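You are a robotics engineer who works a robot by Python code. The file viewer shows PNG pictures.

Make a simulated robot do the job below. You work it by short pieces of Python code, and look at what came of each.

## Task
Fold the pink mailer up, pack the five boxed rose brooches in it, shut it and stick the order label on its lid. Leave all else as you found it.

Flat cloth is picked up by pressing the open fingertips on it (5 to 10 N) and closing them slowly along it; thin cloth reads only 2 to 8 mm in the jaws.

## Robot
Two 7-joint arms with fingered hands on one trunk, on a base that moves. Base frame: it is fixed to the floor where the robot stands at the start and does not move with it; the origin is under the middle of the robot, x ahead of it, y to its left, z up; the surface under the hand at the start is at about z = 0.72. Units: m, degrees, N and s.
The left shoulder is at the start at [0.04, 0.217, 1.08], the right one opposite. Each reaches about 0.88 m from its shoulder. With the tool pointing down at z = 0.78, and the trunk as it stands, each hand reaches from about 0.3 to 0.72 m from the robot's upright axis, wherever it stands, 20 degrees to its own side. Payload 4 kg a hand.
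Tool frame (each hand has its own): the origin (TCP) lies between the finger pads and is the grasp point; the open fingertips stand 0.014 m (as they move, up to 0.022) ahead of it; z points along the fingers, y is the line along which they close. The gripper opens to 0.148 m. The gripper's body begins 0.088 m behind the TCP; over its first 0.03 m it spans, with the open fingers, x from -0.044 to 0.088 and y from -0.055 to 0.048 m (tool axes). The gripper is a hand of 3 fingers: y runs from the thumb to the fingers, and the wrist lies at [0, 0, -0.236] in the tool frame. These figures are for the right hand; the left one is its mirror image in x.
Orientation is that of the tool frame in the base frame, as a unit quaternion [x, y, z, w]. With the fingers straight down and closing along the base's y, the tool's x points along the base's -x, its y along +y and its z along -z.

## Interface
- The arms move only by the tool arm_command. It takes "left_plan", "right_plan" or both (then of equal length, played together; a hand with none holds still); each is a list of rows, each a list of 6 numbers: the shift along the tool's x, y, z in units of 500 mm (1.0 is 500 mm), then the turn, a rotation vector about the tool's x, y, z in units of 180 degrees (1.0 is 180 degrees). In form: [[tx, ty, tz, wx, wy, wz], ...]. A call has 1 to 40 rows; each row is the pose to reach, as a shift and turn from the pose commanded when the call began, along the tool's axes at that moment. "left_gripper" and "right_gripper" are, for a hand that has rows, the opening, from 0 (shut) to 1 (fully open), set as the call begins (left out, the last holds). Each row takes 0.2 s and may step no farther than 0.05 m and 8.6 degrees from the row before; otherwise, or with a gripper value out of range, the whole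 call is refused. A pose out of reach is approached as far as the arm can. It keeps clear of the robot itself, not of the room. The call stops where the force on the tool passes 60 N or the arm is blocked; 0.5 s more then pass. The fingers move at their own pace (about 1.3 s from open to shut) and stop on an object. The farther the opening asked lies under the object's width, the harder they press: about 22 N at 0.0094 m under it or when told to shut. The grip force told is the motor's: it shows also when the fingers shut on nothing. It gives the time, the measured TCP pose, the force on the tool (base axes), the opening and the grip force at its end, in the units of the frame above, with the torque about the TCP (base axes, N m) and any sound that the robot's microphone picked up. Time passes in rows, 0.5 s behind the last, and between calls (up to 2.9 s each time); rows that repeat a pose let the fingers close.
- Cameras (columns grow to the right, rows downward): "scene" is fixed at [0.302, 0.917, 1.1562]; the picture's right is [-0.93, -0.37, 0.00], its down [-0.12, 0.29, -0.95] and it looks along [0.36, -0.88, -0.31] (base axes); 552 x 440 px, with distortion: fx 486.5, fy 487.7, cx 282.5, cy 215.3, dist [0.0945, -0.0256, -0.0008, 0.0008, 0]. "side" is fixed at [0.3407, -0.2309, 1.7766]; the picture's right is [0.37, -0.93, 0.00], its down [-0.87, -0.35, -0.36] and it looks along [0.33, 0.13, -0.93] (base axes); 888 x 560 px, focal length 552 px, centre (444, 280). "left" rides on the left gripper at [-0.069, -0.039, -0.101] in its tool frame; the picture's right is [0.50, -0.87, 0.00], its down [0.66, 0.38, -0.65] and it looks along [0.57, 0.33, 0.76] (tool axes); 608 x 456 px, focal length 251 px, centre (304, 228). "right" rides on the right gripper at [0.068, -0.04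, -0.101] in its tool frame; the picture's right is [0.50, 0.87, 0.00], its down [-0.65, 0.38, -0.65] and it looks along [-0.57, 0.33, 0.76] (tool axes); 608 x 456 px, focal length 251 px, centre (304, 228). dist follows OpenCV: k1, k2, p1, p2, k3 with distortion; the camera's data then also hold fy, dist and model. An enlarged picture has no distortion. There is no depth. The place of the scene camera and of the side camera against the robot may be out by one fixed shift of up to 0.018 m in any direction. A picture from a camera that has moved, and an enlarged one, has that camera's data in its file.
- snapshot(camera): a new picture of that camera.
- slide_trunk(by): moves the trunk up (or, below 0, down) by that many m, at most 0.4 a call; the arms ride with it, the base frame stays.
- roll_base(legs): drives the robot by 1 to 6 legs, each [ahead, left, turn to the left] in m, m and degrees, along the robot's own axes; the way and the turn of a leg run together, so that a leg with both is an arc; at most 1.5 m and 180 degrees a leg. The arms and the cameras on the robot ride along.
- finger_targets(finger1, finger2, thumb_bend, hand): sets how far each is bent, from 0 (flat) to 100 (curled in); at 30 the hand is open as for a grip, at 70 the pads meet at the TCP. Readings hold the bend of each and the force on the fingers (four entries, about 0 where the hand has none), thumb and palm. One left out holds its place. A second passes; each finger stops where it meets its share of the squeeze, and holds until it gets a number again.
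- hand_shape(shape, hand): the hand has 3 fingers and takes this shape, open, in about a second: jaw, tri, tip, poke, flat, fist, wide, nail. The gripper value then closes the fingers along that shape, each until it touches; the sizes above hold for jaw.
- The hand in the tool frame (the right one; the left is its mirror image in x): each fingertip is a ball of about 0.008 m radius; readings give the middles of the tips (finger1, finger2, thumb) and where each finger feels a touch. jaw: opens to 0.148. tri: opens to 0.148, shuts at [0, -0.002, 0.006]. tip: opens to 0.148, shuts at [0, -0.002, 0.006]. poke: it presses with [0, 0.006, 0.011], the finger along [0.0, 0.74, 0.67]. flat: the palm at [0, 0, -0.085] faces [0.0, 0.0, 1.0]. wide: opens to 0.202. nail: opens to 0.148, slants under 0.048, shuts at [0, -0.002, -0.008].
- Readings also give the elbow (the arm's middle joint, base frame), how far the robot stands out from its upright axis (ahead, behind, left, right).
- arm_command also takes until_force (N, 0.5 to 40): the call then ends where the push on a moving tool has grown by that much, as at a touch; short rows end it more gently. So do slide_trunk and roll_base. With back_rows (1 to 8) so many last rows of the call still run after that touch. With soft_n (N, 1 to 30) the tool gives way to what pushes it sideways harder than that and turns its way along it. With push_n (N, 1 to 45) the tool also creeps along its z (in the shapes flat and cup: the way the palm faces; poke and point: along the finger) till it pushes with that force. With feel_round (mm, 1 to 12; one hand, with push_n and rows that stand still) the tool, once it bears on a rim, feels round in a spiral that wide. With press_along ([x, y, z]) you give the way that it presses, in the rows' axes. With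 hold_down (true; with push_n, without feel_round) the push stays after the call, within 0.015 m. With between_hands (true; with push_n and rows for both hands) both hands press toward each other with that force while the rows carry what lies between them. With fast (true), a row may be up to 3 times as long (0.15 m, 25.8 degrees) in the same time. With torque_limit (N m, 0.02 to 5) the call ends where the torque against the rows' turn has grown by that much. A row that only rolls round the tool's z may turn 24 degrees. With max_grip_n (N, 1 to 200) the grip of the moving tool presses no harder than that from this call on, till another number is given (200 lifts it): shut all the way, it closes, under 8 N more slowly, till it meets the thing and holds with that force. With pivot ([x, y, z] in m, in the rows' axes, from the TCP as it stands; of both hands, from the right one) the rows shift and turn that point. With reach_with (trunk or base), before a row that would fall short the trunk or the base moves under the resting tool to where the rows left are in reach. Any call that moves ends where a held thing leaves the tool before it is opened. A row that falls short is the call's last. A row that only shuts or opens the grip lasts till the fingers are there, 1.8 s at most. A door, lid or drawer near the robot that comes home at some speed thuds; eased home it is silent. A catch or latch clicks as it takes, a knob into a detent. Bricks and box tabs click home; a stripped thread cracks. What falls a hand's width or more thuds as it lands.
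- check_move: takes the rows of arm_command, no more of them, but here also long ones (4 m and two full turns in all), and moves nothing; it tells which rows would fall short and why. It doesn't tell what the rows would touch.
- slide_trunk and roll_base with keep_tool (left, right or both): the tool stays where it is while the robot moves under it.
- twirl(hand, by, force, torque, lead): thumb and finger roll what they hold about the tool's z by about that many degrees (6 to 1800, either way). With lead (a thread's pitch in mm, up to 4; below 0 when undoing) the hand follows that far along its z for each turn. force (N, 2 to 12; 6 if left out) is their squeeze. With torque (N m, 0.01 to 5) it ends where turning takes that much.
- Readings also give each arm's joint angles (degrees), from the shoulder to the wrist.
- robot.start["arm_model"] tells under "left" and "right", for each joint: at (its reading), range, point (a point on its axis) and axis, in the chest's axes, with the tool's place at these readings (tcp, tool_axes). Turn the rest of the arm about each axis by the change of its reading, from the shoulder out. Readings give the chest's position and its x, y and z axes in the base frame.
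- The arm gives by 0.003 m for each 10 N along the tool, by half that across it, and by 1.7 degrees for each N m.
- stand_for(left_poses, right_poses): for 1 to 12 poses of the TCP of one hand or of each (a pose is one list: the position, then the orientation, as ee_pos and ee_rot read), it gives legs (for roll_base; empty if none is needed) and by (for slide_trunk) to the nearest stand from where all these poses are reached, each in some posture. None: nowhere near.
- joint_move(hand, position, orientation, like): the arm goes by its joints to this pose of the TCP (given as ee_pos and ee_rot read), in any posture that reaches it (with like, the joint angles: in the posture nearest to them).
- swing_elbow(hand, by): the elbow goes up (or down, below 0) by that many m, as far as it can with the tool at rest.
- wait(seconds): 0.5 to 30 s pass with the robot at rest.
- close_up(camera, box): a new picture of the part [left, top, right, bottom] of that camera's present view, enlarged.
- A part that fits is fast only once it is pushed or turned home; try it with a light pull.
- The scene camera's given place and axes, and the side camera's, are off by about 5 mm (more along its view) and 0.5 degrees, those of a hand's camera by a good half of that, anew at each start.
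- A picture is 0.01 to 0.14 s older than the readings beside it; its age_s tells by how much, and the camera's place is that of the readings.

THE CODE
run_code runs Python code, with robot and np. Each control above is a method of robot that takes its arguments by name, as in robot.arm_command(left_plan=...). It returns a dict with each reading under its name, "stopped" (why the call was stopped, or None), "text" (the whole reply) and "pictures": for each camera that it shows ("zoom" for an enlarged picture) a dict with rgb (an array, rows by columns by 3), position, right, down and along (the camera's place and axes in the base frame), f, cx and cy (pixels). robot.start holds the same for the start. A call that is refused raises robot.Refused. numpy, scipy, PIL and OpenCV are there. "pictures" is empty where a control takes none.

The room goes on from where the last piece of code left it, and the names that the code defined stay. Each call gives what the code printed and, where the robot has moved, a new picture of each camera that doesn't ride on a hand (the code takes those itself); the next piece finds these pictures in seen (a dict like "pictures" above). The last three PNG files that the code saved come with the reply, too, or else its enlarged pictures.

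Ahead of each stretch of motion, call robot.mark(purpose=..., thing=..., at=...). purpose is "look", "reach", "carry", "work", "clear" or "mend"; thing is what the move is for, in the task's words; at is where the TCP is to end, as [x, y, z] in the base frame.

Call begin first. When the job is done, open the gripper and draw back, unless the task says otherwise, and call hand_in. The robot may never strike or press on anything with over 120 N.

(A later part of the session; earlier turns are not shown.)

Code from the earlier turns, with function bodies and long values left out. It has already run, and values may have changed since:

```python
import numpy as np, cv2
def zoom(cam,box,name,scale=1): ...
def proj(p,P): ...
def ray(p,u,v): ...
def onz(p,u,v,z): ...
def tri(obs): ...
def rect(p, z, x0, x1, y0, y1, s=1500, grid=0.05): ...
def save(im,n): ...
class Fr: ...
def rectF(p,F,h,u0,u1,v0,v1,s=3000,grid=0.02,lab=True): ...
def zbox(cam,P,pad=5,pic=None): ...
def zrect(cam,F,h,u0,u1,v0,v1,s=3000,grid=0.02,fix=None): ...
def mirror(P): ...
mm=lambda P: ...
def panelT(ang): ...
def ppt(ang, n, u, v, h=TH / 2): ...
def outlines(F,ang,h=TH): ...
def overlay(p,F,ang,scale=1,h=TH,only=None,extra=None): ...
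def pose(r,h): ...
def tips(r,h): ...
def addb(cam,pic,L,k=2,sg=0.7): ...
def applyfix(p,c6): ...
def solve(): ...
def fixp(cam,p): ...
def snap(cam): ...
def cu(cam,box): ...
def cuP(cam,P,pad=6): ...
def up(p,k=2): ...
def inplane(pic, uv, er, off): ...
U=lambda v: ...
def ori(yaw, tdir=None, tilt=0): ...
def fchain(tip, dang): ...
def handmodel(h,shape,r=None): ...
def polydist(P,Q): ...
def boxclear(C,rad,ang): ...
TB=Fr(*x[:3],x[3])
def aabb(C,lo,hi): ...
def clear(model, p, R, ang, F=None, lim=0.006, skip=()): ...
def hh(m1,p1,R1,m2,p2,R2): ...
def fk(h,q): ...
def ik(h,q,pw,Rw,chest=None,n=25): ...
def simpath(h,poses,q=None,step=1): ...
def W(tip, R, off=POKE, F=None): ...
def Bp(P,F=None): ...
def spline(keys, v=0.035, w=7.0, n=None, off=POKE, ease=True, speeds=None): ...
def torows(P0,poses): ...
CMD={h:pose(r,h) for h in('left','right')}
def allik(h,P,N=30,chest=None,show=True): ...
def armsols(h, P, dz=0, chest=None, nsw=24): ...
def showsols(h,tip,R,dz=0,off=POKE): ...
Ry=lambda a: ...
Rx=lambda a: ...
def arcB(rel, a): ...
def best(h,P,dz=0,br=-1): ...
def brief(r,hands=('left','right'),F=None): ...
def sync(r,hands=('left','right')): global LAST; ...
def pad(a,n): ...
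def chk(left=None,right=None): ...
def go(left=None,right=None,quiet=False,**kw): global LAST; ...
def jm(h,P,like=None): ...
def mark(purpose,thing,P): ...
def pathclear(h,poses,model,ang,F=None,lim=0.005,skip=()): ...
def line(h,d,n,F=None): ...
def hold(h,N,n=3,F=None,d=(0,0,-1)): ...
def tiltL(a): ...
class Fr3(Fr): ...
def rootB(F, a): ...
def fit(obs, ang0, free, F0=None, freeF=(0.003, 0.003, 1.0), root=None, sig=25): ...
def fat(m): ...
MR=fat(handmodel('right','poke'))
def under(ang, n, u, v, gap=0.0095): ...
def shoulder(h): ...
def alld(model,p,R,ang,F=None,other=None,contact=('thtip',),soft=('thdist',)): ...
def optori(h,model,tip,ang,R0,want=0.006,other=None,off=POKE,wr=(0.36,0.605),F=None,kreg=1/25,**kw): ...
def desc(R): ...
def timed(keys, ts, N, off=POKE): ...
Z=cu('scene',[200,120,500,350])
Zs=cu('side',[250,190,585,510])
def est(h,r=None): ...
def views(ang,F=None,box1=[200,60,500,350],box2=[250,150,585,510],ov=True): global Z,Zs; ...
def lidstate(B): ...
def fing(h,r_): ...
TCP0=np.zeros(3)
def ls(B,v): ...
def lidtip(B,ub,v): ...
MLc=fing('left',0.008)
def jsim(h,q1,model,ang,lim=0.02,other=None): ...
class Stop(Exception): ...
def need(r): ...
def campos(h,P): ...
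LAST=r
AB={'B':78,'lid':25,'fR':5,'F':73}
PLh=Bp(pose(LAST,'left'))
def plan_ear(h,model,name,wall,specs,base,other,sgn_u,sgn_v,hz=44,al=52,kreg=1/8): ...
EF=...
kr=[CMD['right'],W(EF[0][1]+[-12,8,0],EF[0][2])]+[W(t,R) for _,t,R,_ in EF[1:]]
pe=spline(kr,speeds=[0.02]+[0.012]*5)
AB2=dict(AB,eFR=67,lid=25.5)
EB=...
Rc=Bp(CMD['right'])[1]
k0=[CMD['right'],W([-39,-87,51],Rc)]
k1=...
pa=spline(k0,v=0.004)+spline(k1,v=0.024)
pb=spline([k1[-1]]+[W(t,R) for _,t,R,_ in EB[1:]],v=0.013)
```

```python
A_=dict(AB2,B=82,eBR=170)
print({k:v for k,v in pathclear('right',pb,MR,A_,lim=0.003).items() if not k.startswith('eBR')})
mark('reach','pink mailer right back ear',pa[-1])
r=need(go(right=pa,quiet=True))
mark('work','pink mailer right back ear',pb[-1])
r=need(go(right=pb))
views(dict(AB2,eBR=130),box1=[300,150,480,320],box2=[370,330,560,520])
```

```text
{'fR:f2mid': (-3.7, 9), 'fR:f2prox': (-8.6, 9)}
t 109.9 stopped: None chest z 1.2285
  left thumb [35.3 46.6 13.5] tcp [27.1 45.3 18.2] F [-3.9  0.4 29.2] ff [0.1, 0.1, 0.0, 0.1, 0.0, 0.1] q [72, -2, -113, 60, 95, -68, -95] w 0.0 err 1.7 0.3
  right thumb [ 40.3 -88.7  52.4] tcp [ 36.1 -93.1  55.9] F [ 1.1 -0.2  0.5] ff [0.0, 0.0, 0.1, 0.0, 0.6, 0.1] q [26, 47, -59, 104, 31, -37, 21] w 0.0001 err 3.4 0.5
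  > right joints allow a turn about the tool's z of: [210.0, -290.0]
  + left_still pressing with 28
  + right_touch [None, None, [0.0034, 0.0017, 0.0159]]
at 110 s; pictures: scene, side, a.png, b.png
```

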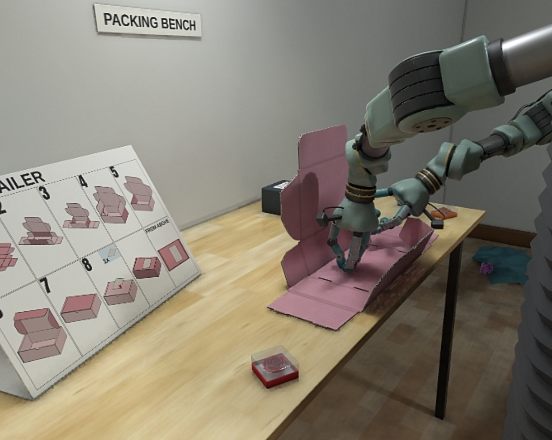

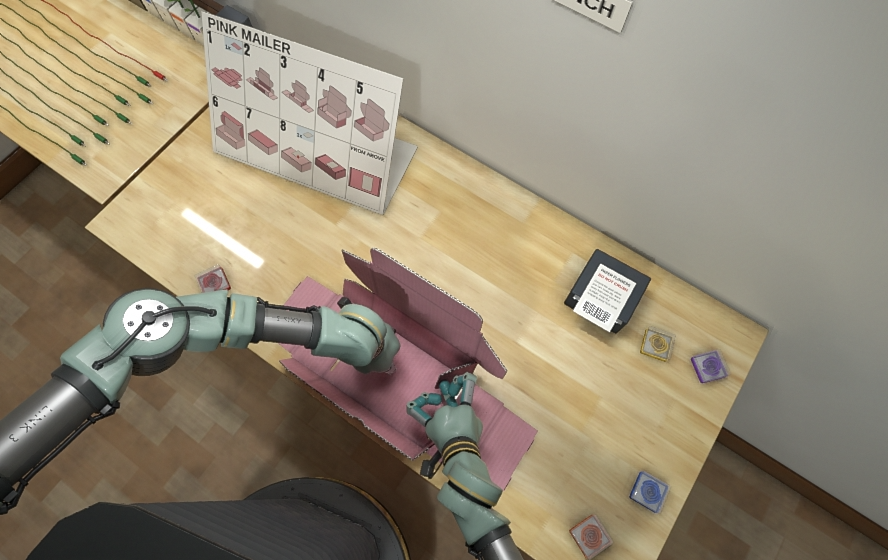

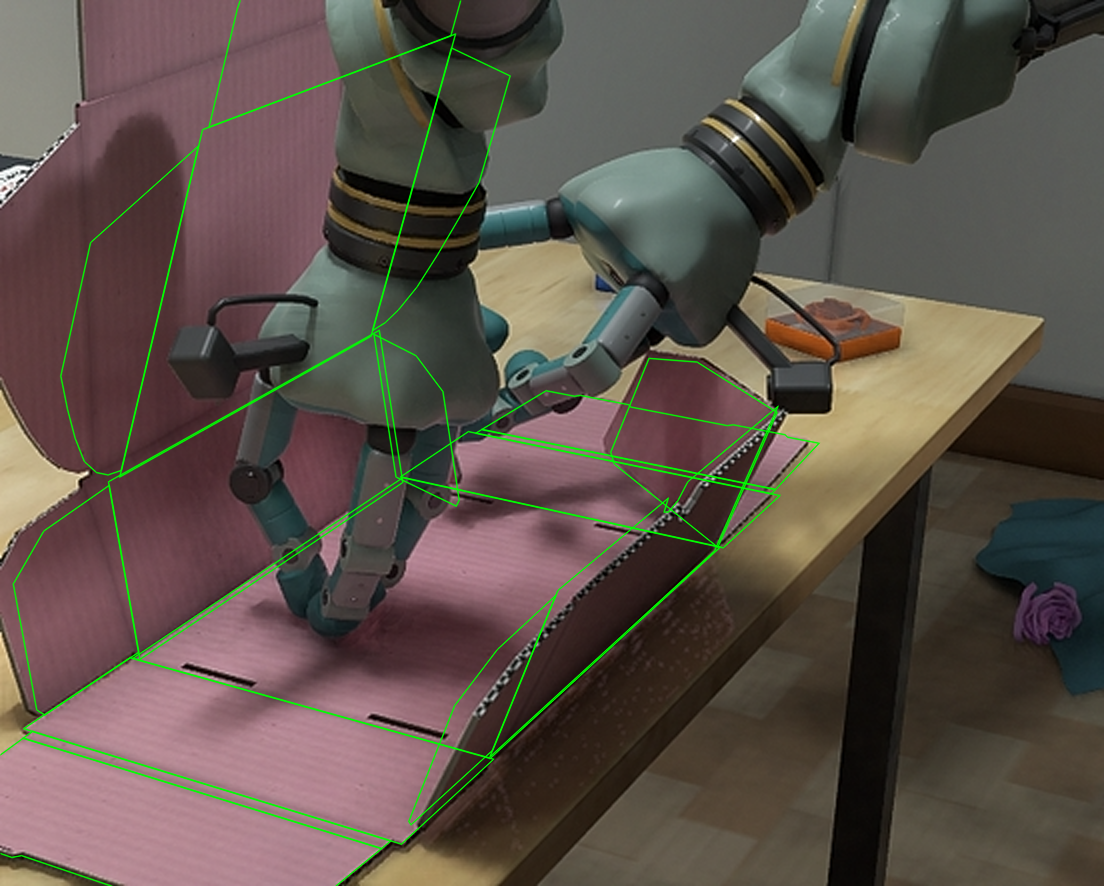

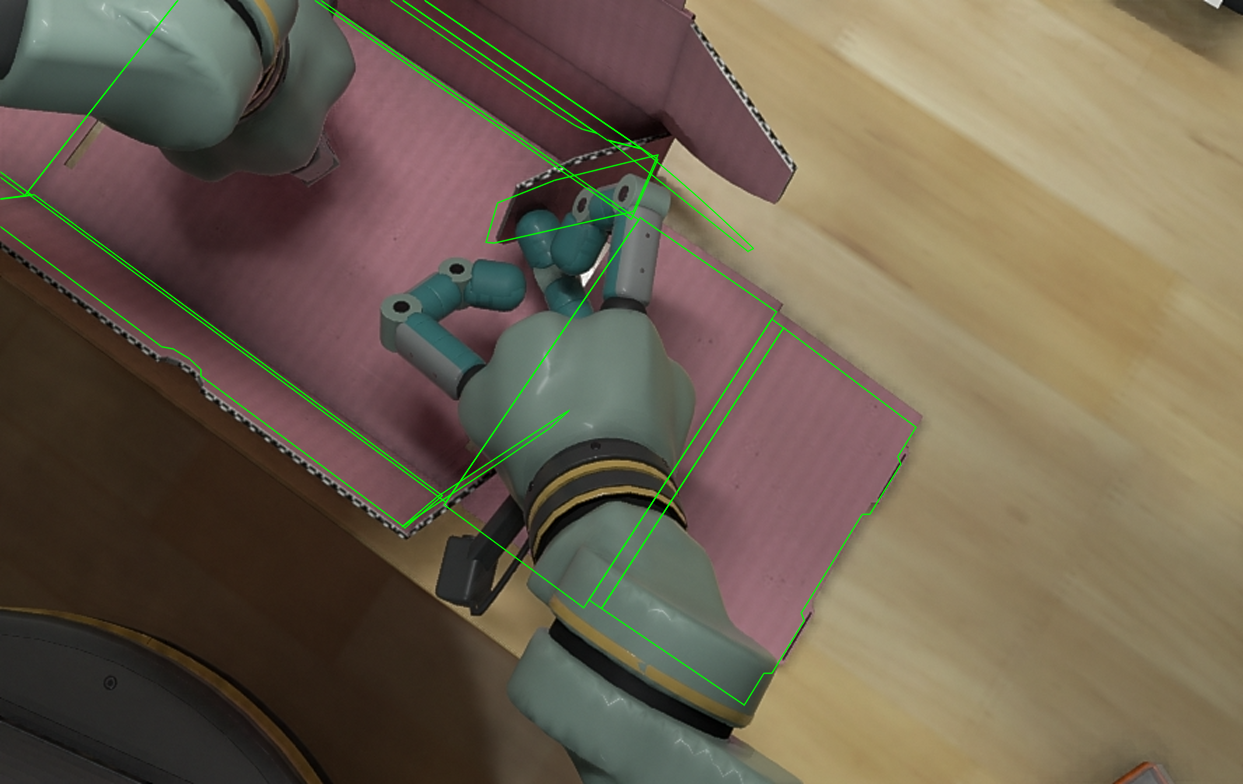

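```python
CMD['right']=est('right'); Rc=Bp(CMD['right'])[1]
kr=[CMD['right'],W([26,-118,54],Rc),W([24,-170,60],ori(66,50,48)),W([-30,-245,100],ori(62,40,42)),W([-130,-265,95],ori(60,30,40))]
pr=spline(kr,v=0.026); print(len(pr),pathclear('right',pr[3:],MR,dict(AB2,eBR=66,F=69)),chk(None,pr)[:100])
mark('clear','pink mailer right back ear',pr[-1])
r=need(go(right=pr))
r=robot.hand_shape(shape='jaw',hand='right'); sync(r,('right',))
views(dict(AB2,eBR=66,F=69),box1=[250,130,480,330],box2=[330,300,560,520])
```

```text
14 {'eBR:thtip': (2.7, 0)} every row is in reach
right fingertips at the last pose, as now bent (base frame): [[0.286, -0.301, 
t 113.4 stopped: None chest z 1.228
  left thumb [35.3 46.6 13.5] tcp [27.1 45.3 18.2] F [-3.8  1.3 29.3] ff [0.1, 0.0, 0.1, 0.0, 0.0, 0.0] q [72, -2, -113, 60, 95, -68, -96] w 0.0 err 1.7 0.3
  right thumb [-127.7 -267.8   91.6] tcp [-131.2 -269.7   96.4] F [ 0.5  0.2 -0.2] ff [0.0, 0.0, 0.0, 0.0, 0.0, 0.0] q [-3, 79, -54, 138, 7, -53, 58] w 0.0001 err 3.0 0.5
  > right joints allow a turn about the tool's z of: [200.0, -240.0]
  + left_still pressing with 28
at 114 s; pictures: scene, side, a.png, b.png
```

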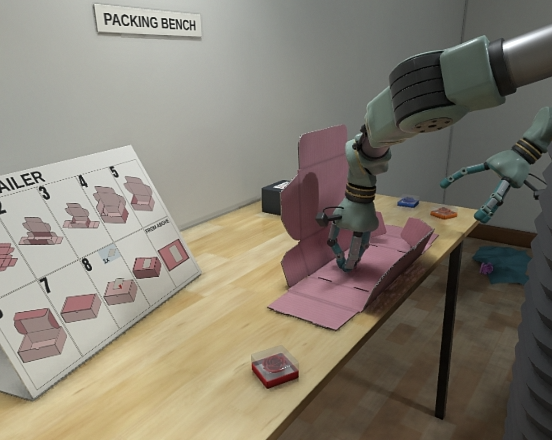

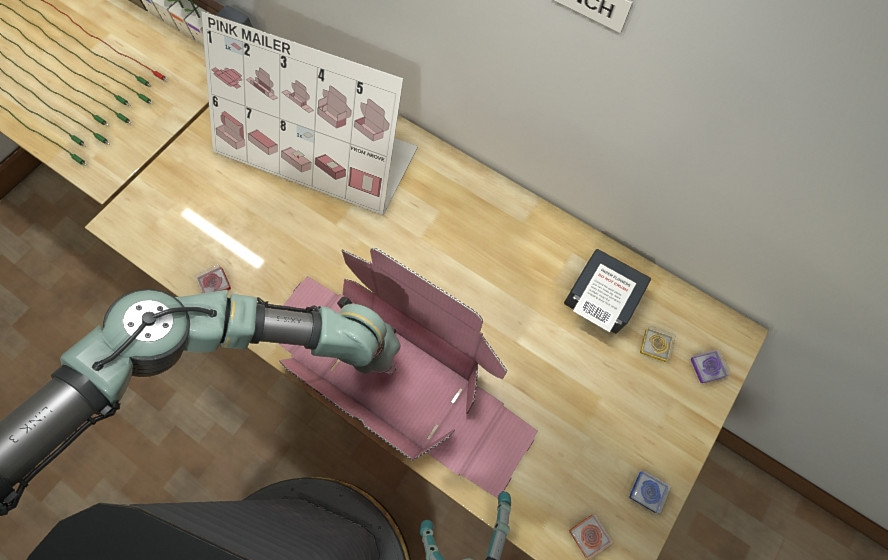

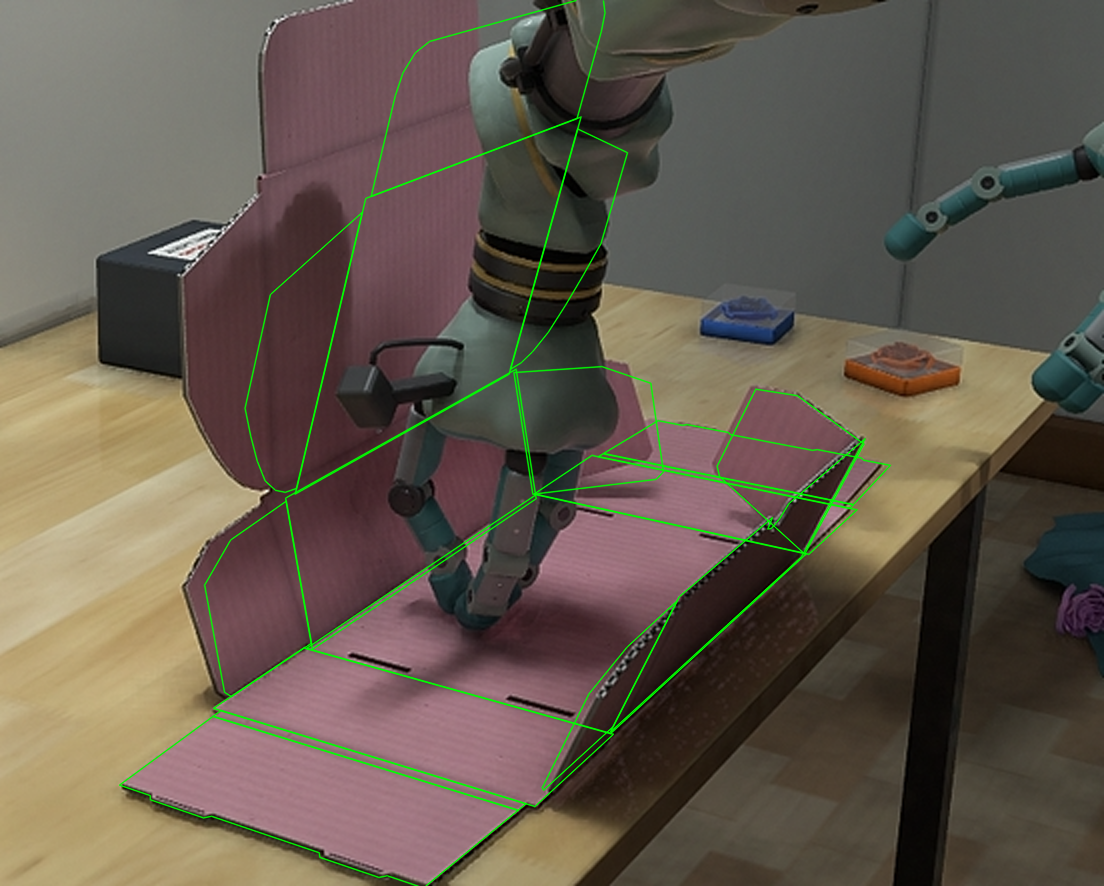

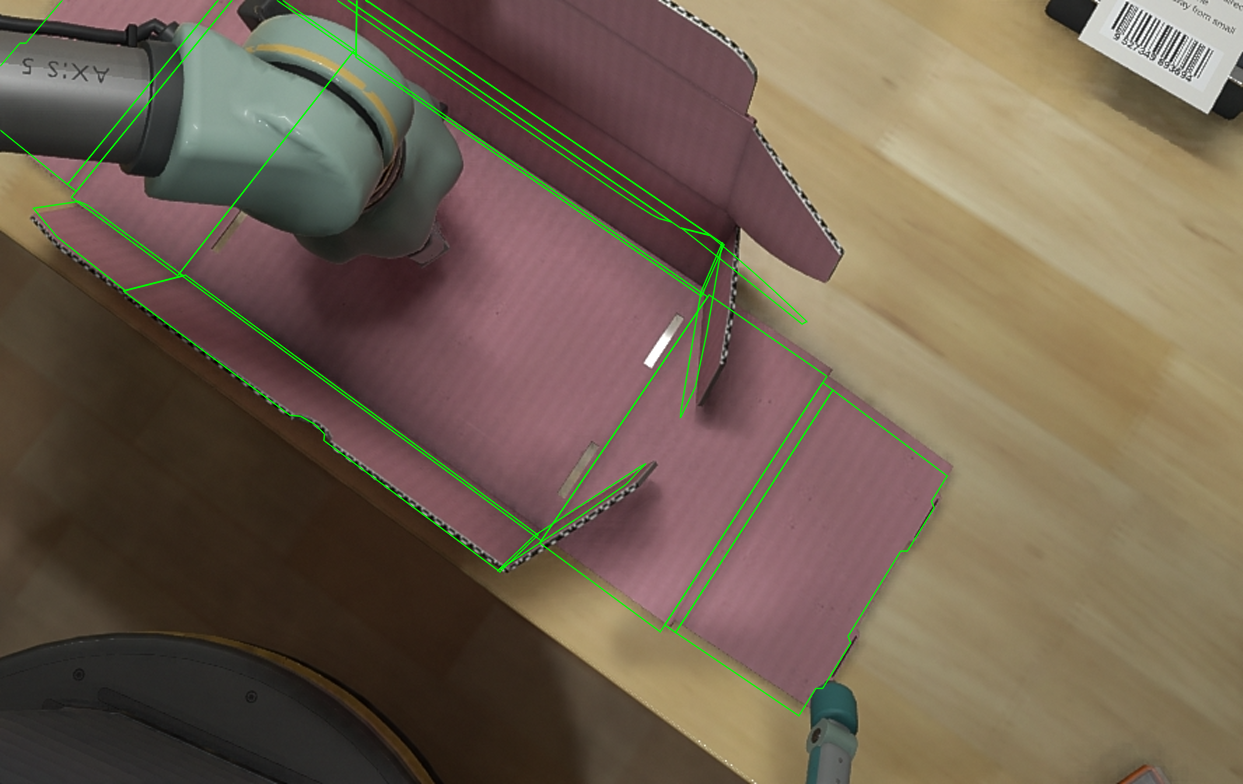

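```python
ob=[(Z,2,'iL',70.5,273.8,3,121,789),(Z,2,'iR',-70.5,-273.8,3,884,463),(Z,2,'eBL',132.7,188.3,3,187,585),(Z,2,'lid',298.5,108.7,3,262,179),(Z,2,'fL',268.7,174,3,186,273),(Z,2,'eFR',-132.7,-188.3,3,750,388),(Z,2,'eBR',132.7,-188.3,3,627,364),
 (Zs,1.4,'iR',70.5,-273.8,3,952,467),(Zs,1.4,'iR',-70.5,-273.8,3,806,704),(Zs,1.4,'F',-150.6,-117,1.5,505,570),(Zs,1.4,'eFR',-83,-188.3,1.5,655,463),(Zs,1.4,'eBR',83,-188.3,1.5,700,404),(Zs,1.4,'B',150,-117,1.5,738,226),(Zs,1.4,'fR',268.7,-174,1.5,841,254),(Zs,1.4,'eFL',-132.7,188.3,1.5,34,218)]
BX,ANG,_=fit(ob,{'B':66,'lid':22,'fR':8,'F':69,'eFR':65,'eBR':60},['B','lid','fR','F','eFR','eBR','eFL','eBL'],sig=15,freeF=(0.005,0.005,2))
print(BX.a,TB.l(BX.o),[BX.l(TB.w([-0.1145,v,0])).round(4) for v in(-0.25,0.25)])
save(overlay(Z,BX,ANG,2),'a.png'); save(overlay(Zs,BX,ANG,1.4),'b.png')
```

```text
shift [ 2.2 -0.6  0. ] turn 0.64 {'B': 70.2, 'lid': 17.0, 'fR': 16.8, 'F': 69.3, 'eFR': 65.9, 'eBR': 62.7, 'eFL': -2.5, 'eBL': -1.3} res mm [-0.0, -1.3, -1.1, -0.1, 0.1, 0.5, 0.5, 0.7, -0.8, 2.1, 0.2, -0.2, 0.5, 1.2, 0.1, 0.1, 0.5, 2.1, 0.5, -0.2, -0.4, 0.0, 0.0, 1.2, 0.5, -2.1, -0.1, -0.2, -1.2, -0.5]
-12.517440824344066 [-0.00077887  0.00341163  0.        ] [array([-0.1152, -0.2527,  0.    ]), array([-0.1122,  0.2473,  0.    ])]
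at 114 s; pictures: a.png, b.png
```

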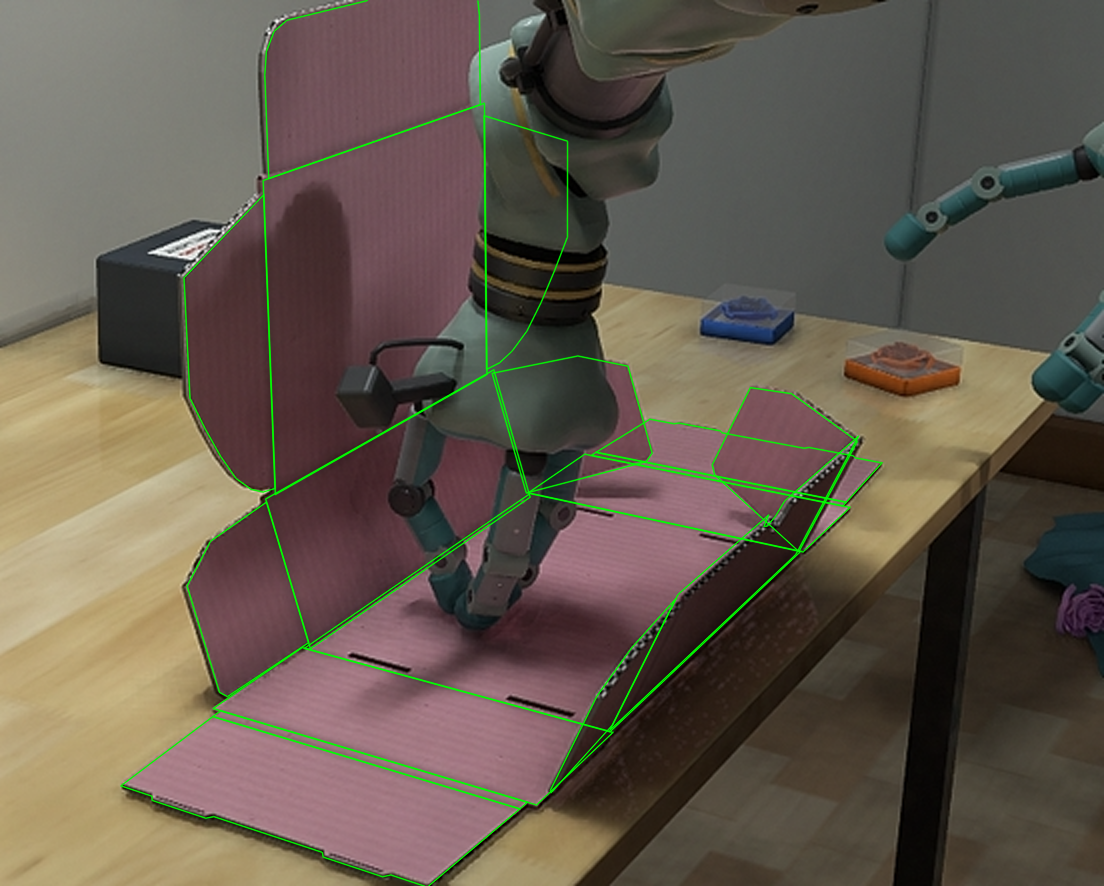

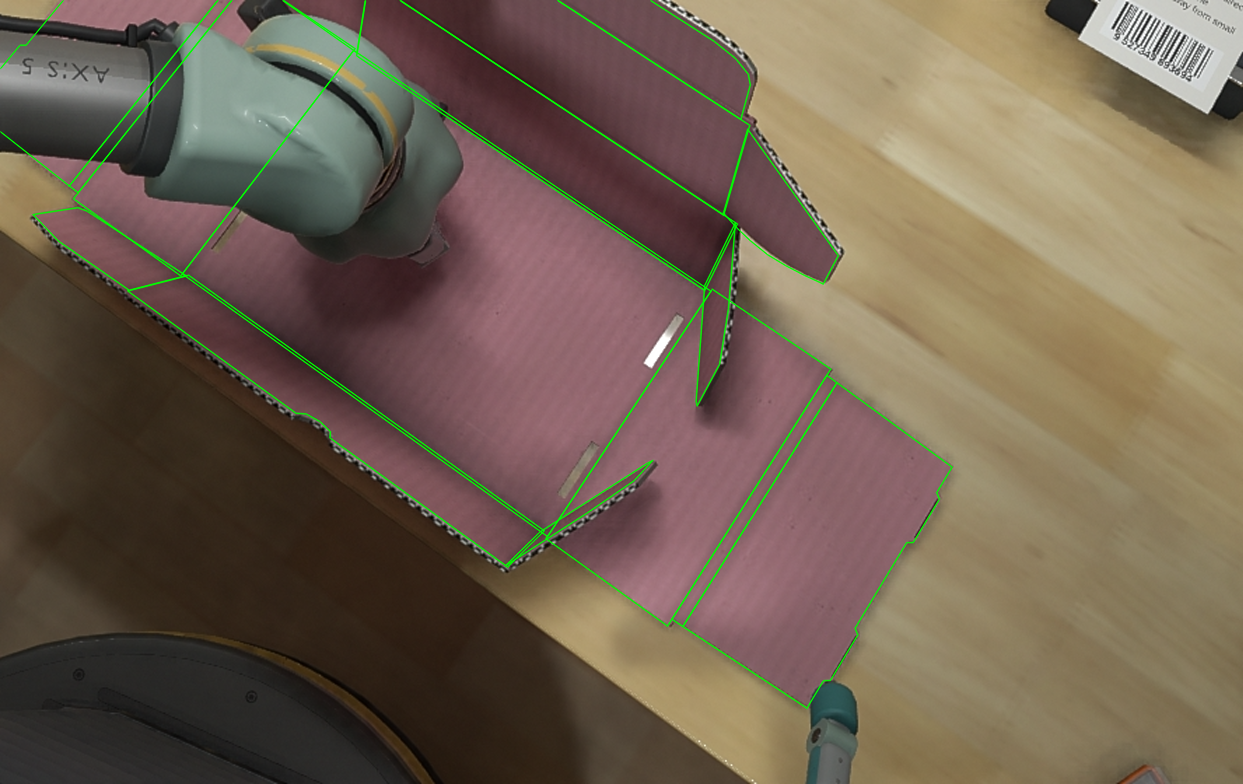

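```python
BX_old=BX; o2=BX.w([-0.069,0,0]); BX=Fr(o2[0],o2[1],BX.a,o2[2])
RR=0.048
def fing(h,r_):
    sx=1 if h=='right' else -1
    global fchain
    m=handmodel(h,'jaw',r_); return fat(m)
# tips stay at z=0.006 through the closing: rebuild that part of the model
def jawmodel(h,rr):
    sx=1 if h=='right' else -1; m=handmodel(h,'poke'); keep=~np.array([n[:2] in('f1','f2','th') for n in m[2]])
    S=[]
    for i,er in enumerate([np.array([0.866*sx,0.5]),np.array([-0.866*sx,0.5]),np.array([0,-1.])]):
        q=rr[i] if hasattr(rr,'__len__') else rr
        c=fchain((q,0.006),np.interp(q,[0.008,0.036,0.082],[32,22,-14]))
        for j,(rad,nm) in enumerate([(0.0095,'prox'),(0.0085,'mid'),(0.0095,'dist')]):
            for t in np.linspace(0,1,7 if j==0 else 5)[1:]:
                p_=c[j]*(1-t)+c[j+1]*t; S.append((*(er*p_[0]),p_[1],rad,['f1','f2','th'][i]+('tip' if (j==2 and t==1) else nm)))
    return np.r_[np.array([s[:3] for s in S]),m[0][keep]],np.r_[[s[3] for s in S],m[1][keep]],np.r_[np.array([s[4] for s in S]),m[2][keep]]
MRj=jawmodel('right',RR); MLc=jawmodel('left',0.008)
def ftip(h,i,rr):
    sx=1 if h=='right' else -1
    return np.r_[[np.array([0.866*sx,0.5]),np.array([-0.866*sx,0.5]),np.array([0,-1.])][i]*rr,0.006]
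F2=ftip('right',1,RR)
PLh=(np.array([0.0265,0.046,0.018]),Bp(pose(LAST,'left'))[1])
def sstate(o,phi,s='R',base=None):
    a=dict(base or ANG); a['o'+s]=o; a['s'+s]=min(phi,90)*0.6 if phi<=150 else phi/2; a['i'+s]=phi-a['s'+s]
    e=np.interp(o,[35,90,98],[64,90,110]); a['eF'+s]=a['eB'+s]=e; return a
SS=[]
for o,phi,uu,vv,R0 in ((0,0,-61,-250,ori(55,25,52)),(20,4,-58,-252,ori(60,35,52)),(42,4,-42,-255,ori(68,52,56)),(62,4,-12,-258,ori(78,70,60)),(80,4,22,-260,ori(88,86,62)),(93,8,38,-262,ori(90,88,60))):
    a=sstate(o,phi); tip=under(a,'iR',uu,vv)
    R=optori('right',MRj,tip,a,R0,want=0.005,off=F2,wr=(0.36,0.615),kreg=1/8,other=(MLc,*PLh),contact=('f2tip',),soft=('f2dist','f2mid')); P=W(tip,R,F2); SS.append((o,phi,tip,R,P))
    print(o,phi,tip.round(),desc(R),clear(MRj,*Bp(P),a,lim=0.006,skip=('f2tip',)),best('right',P,0,-1),best('right',P,0,1),campos('right',P).round(2))
```

```text
0 0 [ -61. -250.  -10.] [50, 19, 76] {'iR:f2dist': -5.7, 'iR:f2mid': -1.5} ([18, 45, -113, 88, -41, -101, 140], 32) ([21, 44, -118, 88, 77, 105, -103], 29) [ 0.17 -0.25  0.63]
20 4 [ -58. -247.   40.] [60, 45, 72] {'iR:f2dist': -1.7, 'iR:f2mid': -1.5} ([-30, 6, 27, 98, 116, -67, -95], 29) ([31, 61, -122, 98, 66, 75, -71], 25) [ 0.16 -0.29  0.7 ]
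42 4 [ -42. -225.   87.] [68, 53, 58] {'iR:f2dist': 0.2, 'iR:f2mid': 1.9} ([44, 74, -119, 118, -68, -39, 123], 26) ([45, 74, -121, 118, 92, 39, -77], 26) [ 0.17 -0.3   0.79]
62 4 [ -12. -191.  121.] [78, 70, 60] {'iR:f2dist': 2.5} ([65, 74, -129, 114, -110, -23, 163], 9) ([55, 75, -116, 114, 51, 19, -21], 30) [ 0.22 -0.32  0.83]
80 4 [  22. -151.  139.] [94, 92, 62] {'iR:f2dist': 3.9, 'iR:f1tip': 4.4} ([30, 68, -67, 99, 153, -46, -92], 11) ([61, 68, -109, 99, -20, 38, 43], 38) [ 0.29 -0.33  0.85]
93 8 [  38. -114.  144.] [94, 93, 60] {'iR:f2dist': 4.6, 'iR:f1tip': 4.6} ([41, 64, -75, 100, 147, -43, -82], 17) ([65, 64, -110, 100, -26, 34, 56], 37) [ 0.31 -0.3   0.86]
at 114 s; pictures: none, as the robot has not moved
```

```python
def from_dz(d,z,h='right'):
    xx=-U(d) if h=='right' else U(d); z=np.array(z,float); z=U(z-xx*(z@xx)); return np.stack([xx,np.cross(z,xx),z],1)
F1=ftip('right',0,RR)
SS=[]
for o,phi,uu,vv,d,z in ((0,0,-60,-259,(53,-32,55),(0.66,-0.22,-0.68)),(15,4,-59,-260,(56,-32,52),(0.68,0.0,-0.68)),(32,4,-57,-260,(62,-33,44),(0.66,0.25,-0.66)),(50,4,-53,-261,(69,-34,31),(0.6,0.52,-0.6)),(66,4,-49,-261,(77,-26,14),(0.4,0.72,-0.56)),(80,4,-46,-262,(82,-11,3),(0.16,0.83,-0.53)),(93,8,-45,-262,(83,0,0),(0.0,0.84,-0.54))):
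    a=sstate(o,phi); tip=under(a,'iR',uu,vv)
    R=optori('right',MRj,tip,a,from_dz(d,z),want=0.004 if o<85 else 0.0,off=F1,wr=(0.36,0.615),kreg=1/6,other=(MLc,*PLh),contact=('f1tip',),soft=('f1dist','f1mid')); P=W(tip,R,F1); SS.append((o,phi,tip,R,P))
    print(o,phi,tip.round(),desc(R),clear(MRj,*Bp(P),a,lim=0.007,skip=('f1tip',)),best('right',P,0,-1),best('right',P,0,1),campos('right',P).round(2))
```

```text
0 0 [ -60. -259.  -10.] [65, -15, 55] {'iR:f1dist': -6.3, 'iR:f1mid': -2.5} ([37, 52, -116, 123, 19, -124, 95], 21) ([48, 48, -130, 123, 113, 130, -166], 6) [ 0.19 -0.3   0.74]
15 4 [ -59. -258.   32.] [72, 9, 58] {'iR:f1dist': -5.8, 'iR:f1mid': -1.4} ([40, 66, -120, 125, -18, -91, 89], 19) ([42, 66, -123, 125, 108, 92, -145], 19) [ 0.19 -0.34  0.76]
32 4 [ -57. -243.   70.] [76, 29, 55] {'iR:f1dist': -4.3, 'iR:f1mid': -3.1} ([48, 77, -119, 125, -38, -55, 87], 19) ([49, 77, -121, 125, 113, 55, -122], 19) [ 0.2  -0.36  0.8 ]
50 4 [ -53. -216.  106.] [74, 46, 52] {'iR:f1dist': -0.6, 'iR:f1mid': 0.5} ([56, 81, -115, 124, -39, -27, 86], 20) ([59, 81, -119, 124, 127, 27, -106], 20) [ 0.22 -0.34  0.84]
66 4 [ -49. -184.  128.] [76, 64, 55] {'iR:f1dist': 1.8} ([70, 77, -125, 116, -106, -11, 155], 17) ([35, 79, -84, 116, -15, 4, 54], 28) [ 0.25 -0.33  0.86]
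80 4 [ -46. -151.  141.] [84, 81, 58] {'iR:f1dist': 3.5} ([37, 72, -77, 107, 146, -27, -88], 18) ([63, 72, -110, 107, -16, 22, 54], 37) [ 0.28 -0.32  0.87]
93 8 [ -45. -114.  144.] [90, 90, 57] {'iR:f2dist': 4.5, 'iR:f1dist': 4.5, 'iR:f2tip': -0.0} ([46, 66, -83, 104, 142, -35, -78], 22) ([68, 64, -113, 104, -27, 27, 64], 34) [ 0.31 -0.29  0.87]
at 114 s; pictures: none, as the robot has not moved
```

```python
BXp=BX; BX=BX_old
CMD['left']=est('left'); p,R=CMD['left']; dw=BX.d([-0.069,0,0])
ks=np.array([0,0,0.03,0.1,0.22,0.36,0.5,0.64,0.78,0.9,0.97,1,1])
pl=[(p+dw*k,R) for k in ks]
mark('carry','pink mailer',pose(LAST,'left')[0]+dw)
r=go(left=pl,push_n=10,press_along=[float(a) for a in R.T@[0,0,-1]],hold_down=True)
BX=BXp
views(ANG,box1=[270,130,520,350],box2=[240,260,560,550])
```

```text
t 117.2 stopped: None chest z 1.2285
  left thumb [-34.9  48.7  12.9] tcp [-43.   47.4  18. ] F [ 4.5 -0.1  8.4] ff [0.0, 0.0, 0.1, 0.1, 0.1, 0.0] q [74, 4, -117, 82, 86, -69, -76] w 0.0 err 0.0 0.0
  right thumb [-160.4 -327.5   45. ] tcp [-136.4 -266.2   95.7] F [0.3 0.4 0.7] ff [0.0, 0.0, 0.0, 0.1, 0.0, 0.0] q [-4, 79, -54, 138, 6, -53, 59] w 0.1477 err 1.6 0.1
  > left joints allow a turn about the tool's z of: [90.0, -250.0]
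  + left_still pressing with 10
at 117 s; pictures: scene, side, a.png, b.png
```

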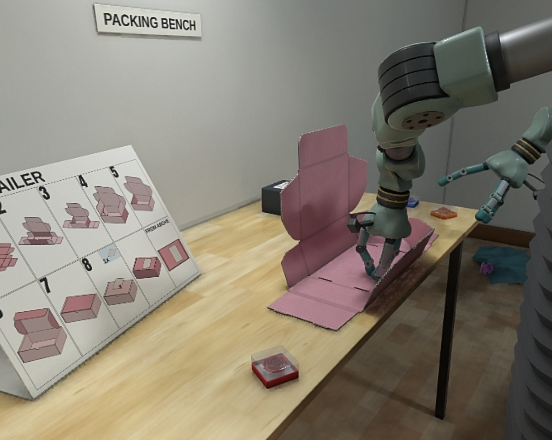

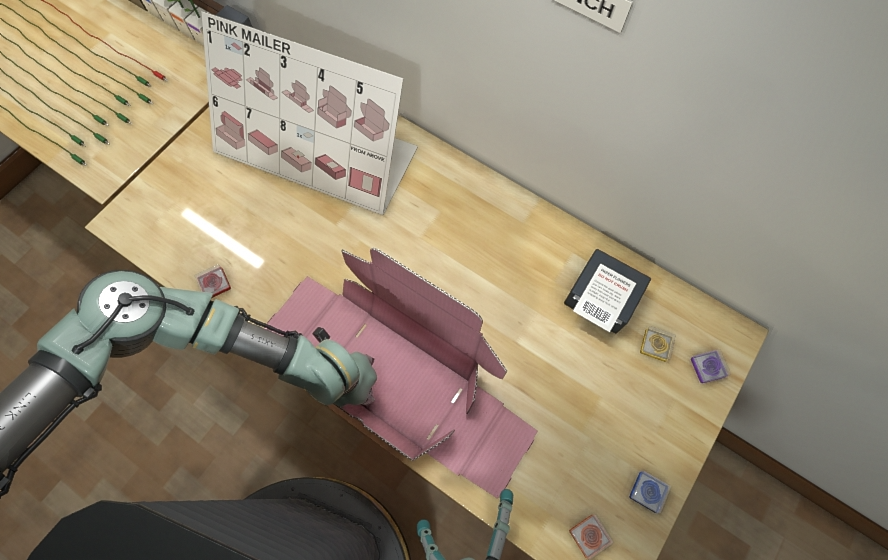

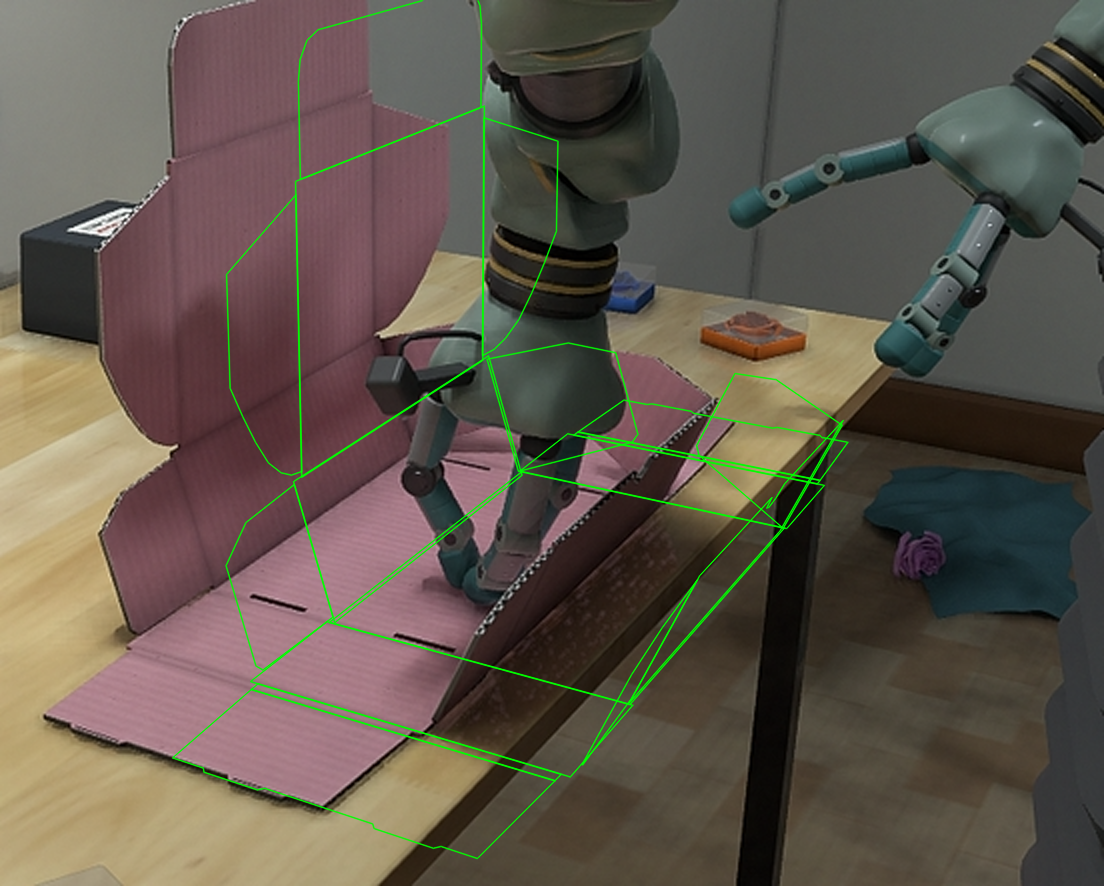

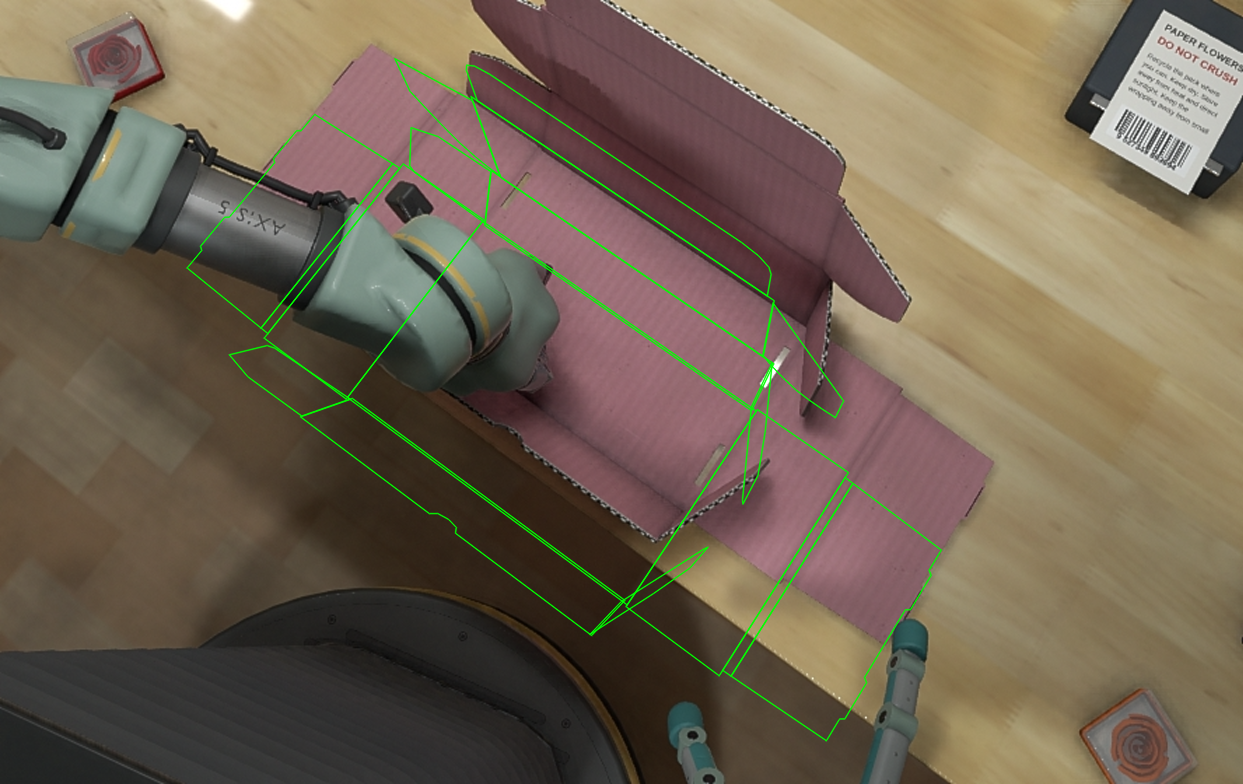

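```python
BX=BX_old
CMD['left']=est('left')
oP=ori(-176,180,4)
kl=[CMD['left'],W([-46,36,23],ori(-173,0,5),TCP0),W([-54,2,22],oP,TCP0),W([-66,-3,21.5],oP,TCP0),W([-137,-3,21.5],oP,TCP0)]
pl=timed(kl,[0,2,6,8,17],17,TCP0); print(chk(pl,None)[:100],min(hh(MLc,*P,jawmodel('right',0.082),*pose(LAST,'right'))[0] for P in pl))
mark('carry','pink mailer',pl[-1])
r=need(go(left=pl))
BX=BXp
views(ANG,box1=[270,130,520,350],box2=[240,260,560,550])
```

```text
every row is in reach
left fingertips at the last pose, as now bent (base frame): [[0.367, -0.049, 0 137
t 121.7 stopped: None chest z 1.2252
  left thumb [-132.9   -3.9   14.2] tcp [-139.8   -4.9   20.9] F [-0.1 -0.5  0.3] ff [0.7, 0.0, 0.0, 0.1, 0.1, 0.1] q [74, -1, -119, 90, 98, -74, -72] w 0.0 err 3.4 0.4
  right thumb [-160.3 -327.4   44.9] tcp [-136.3 -266.1   95.6] F [0.5 0.5 0.4] ff [0.0, 0.0, 0.1, 0.1, 0.0, 0.0] q [-4, 80, -54, 138, 6, -53, 59] w 0.1477 err 1.7 0.1
  > left joints allow a turn about the tool's z of: [100.0, -250.0]
  + left_touch [[-0.0196, 0.0168, -0.004], None, None]
at 122 s; pictures: scene, side, a.png, b.png
```

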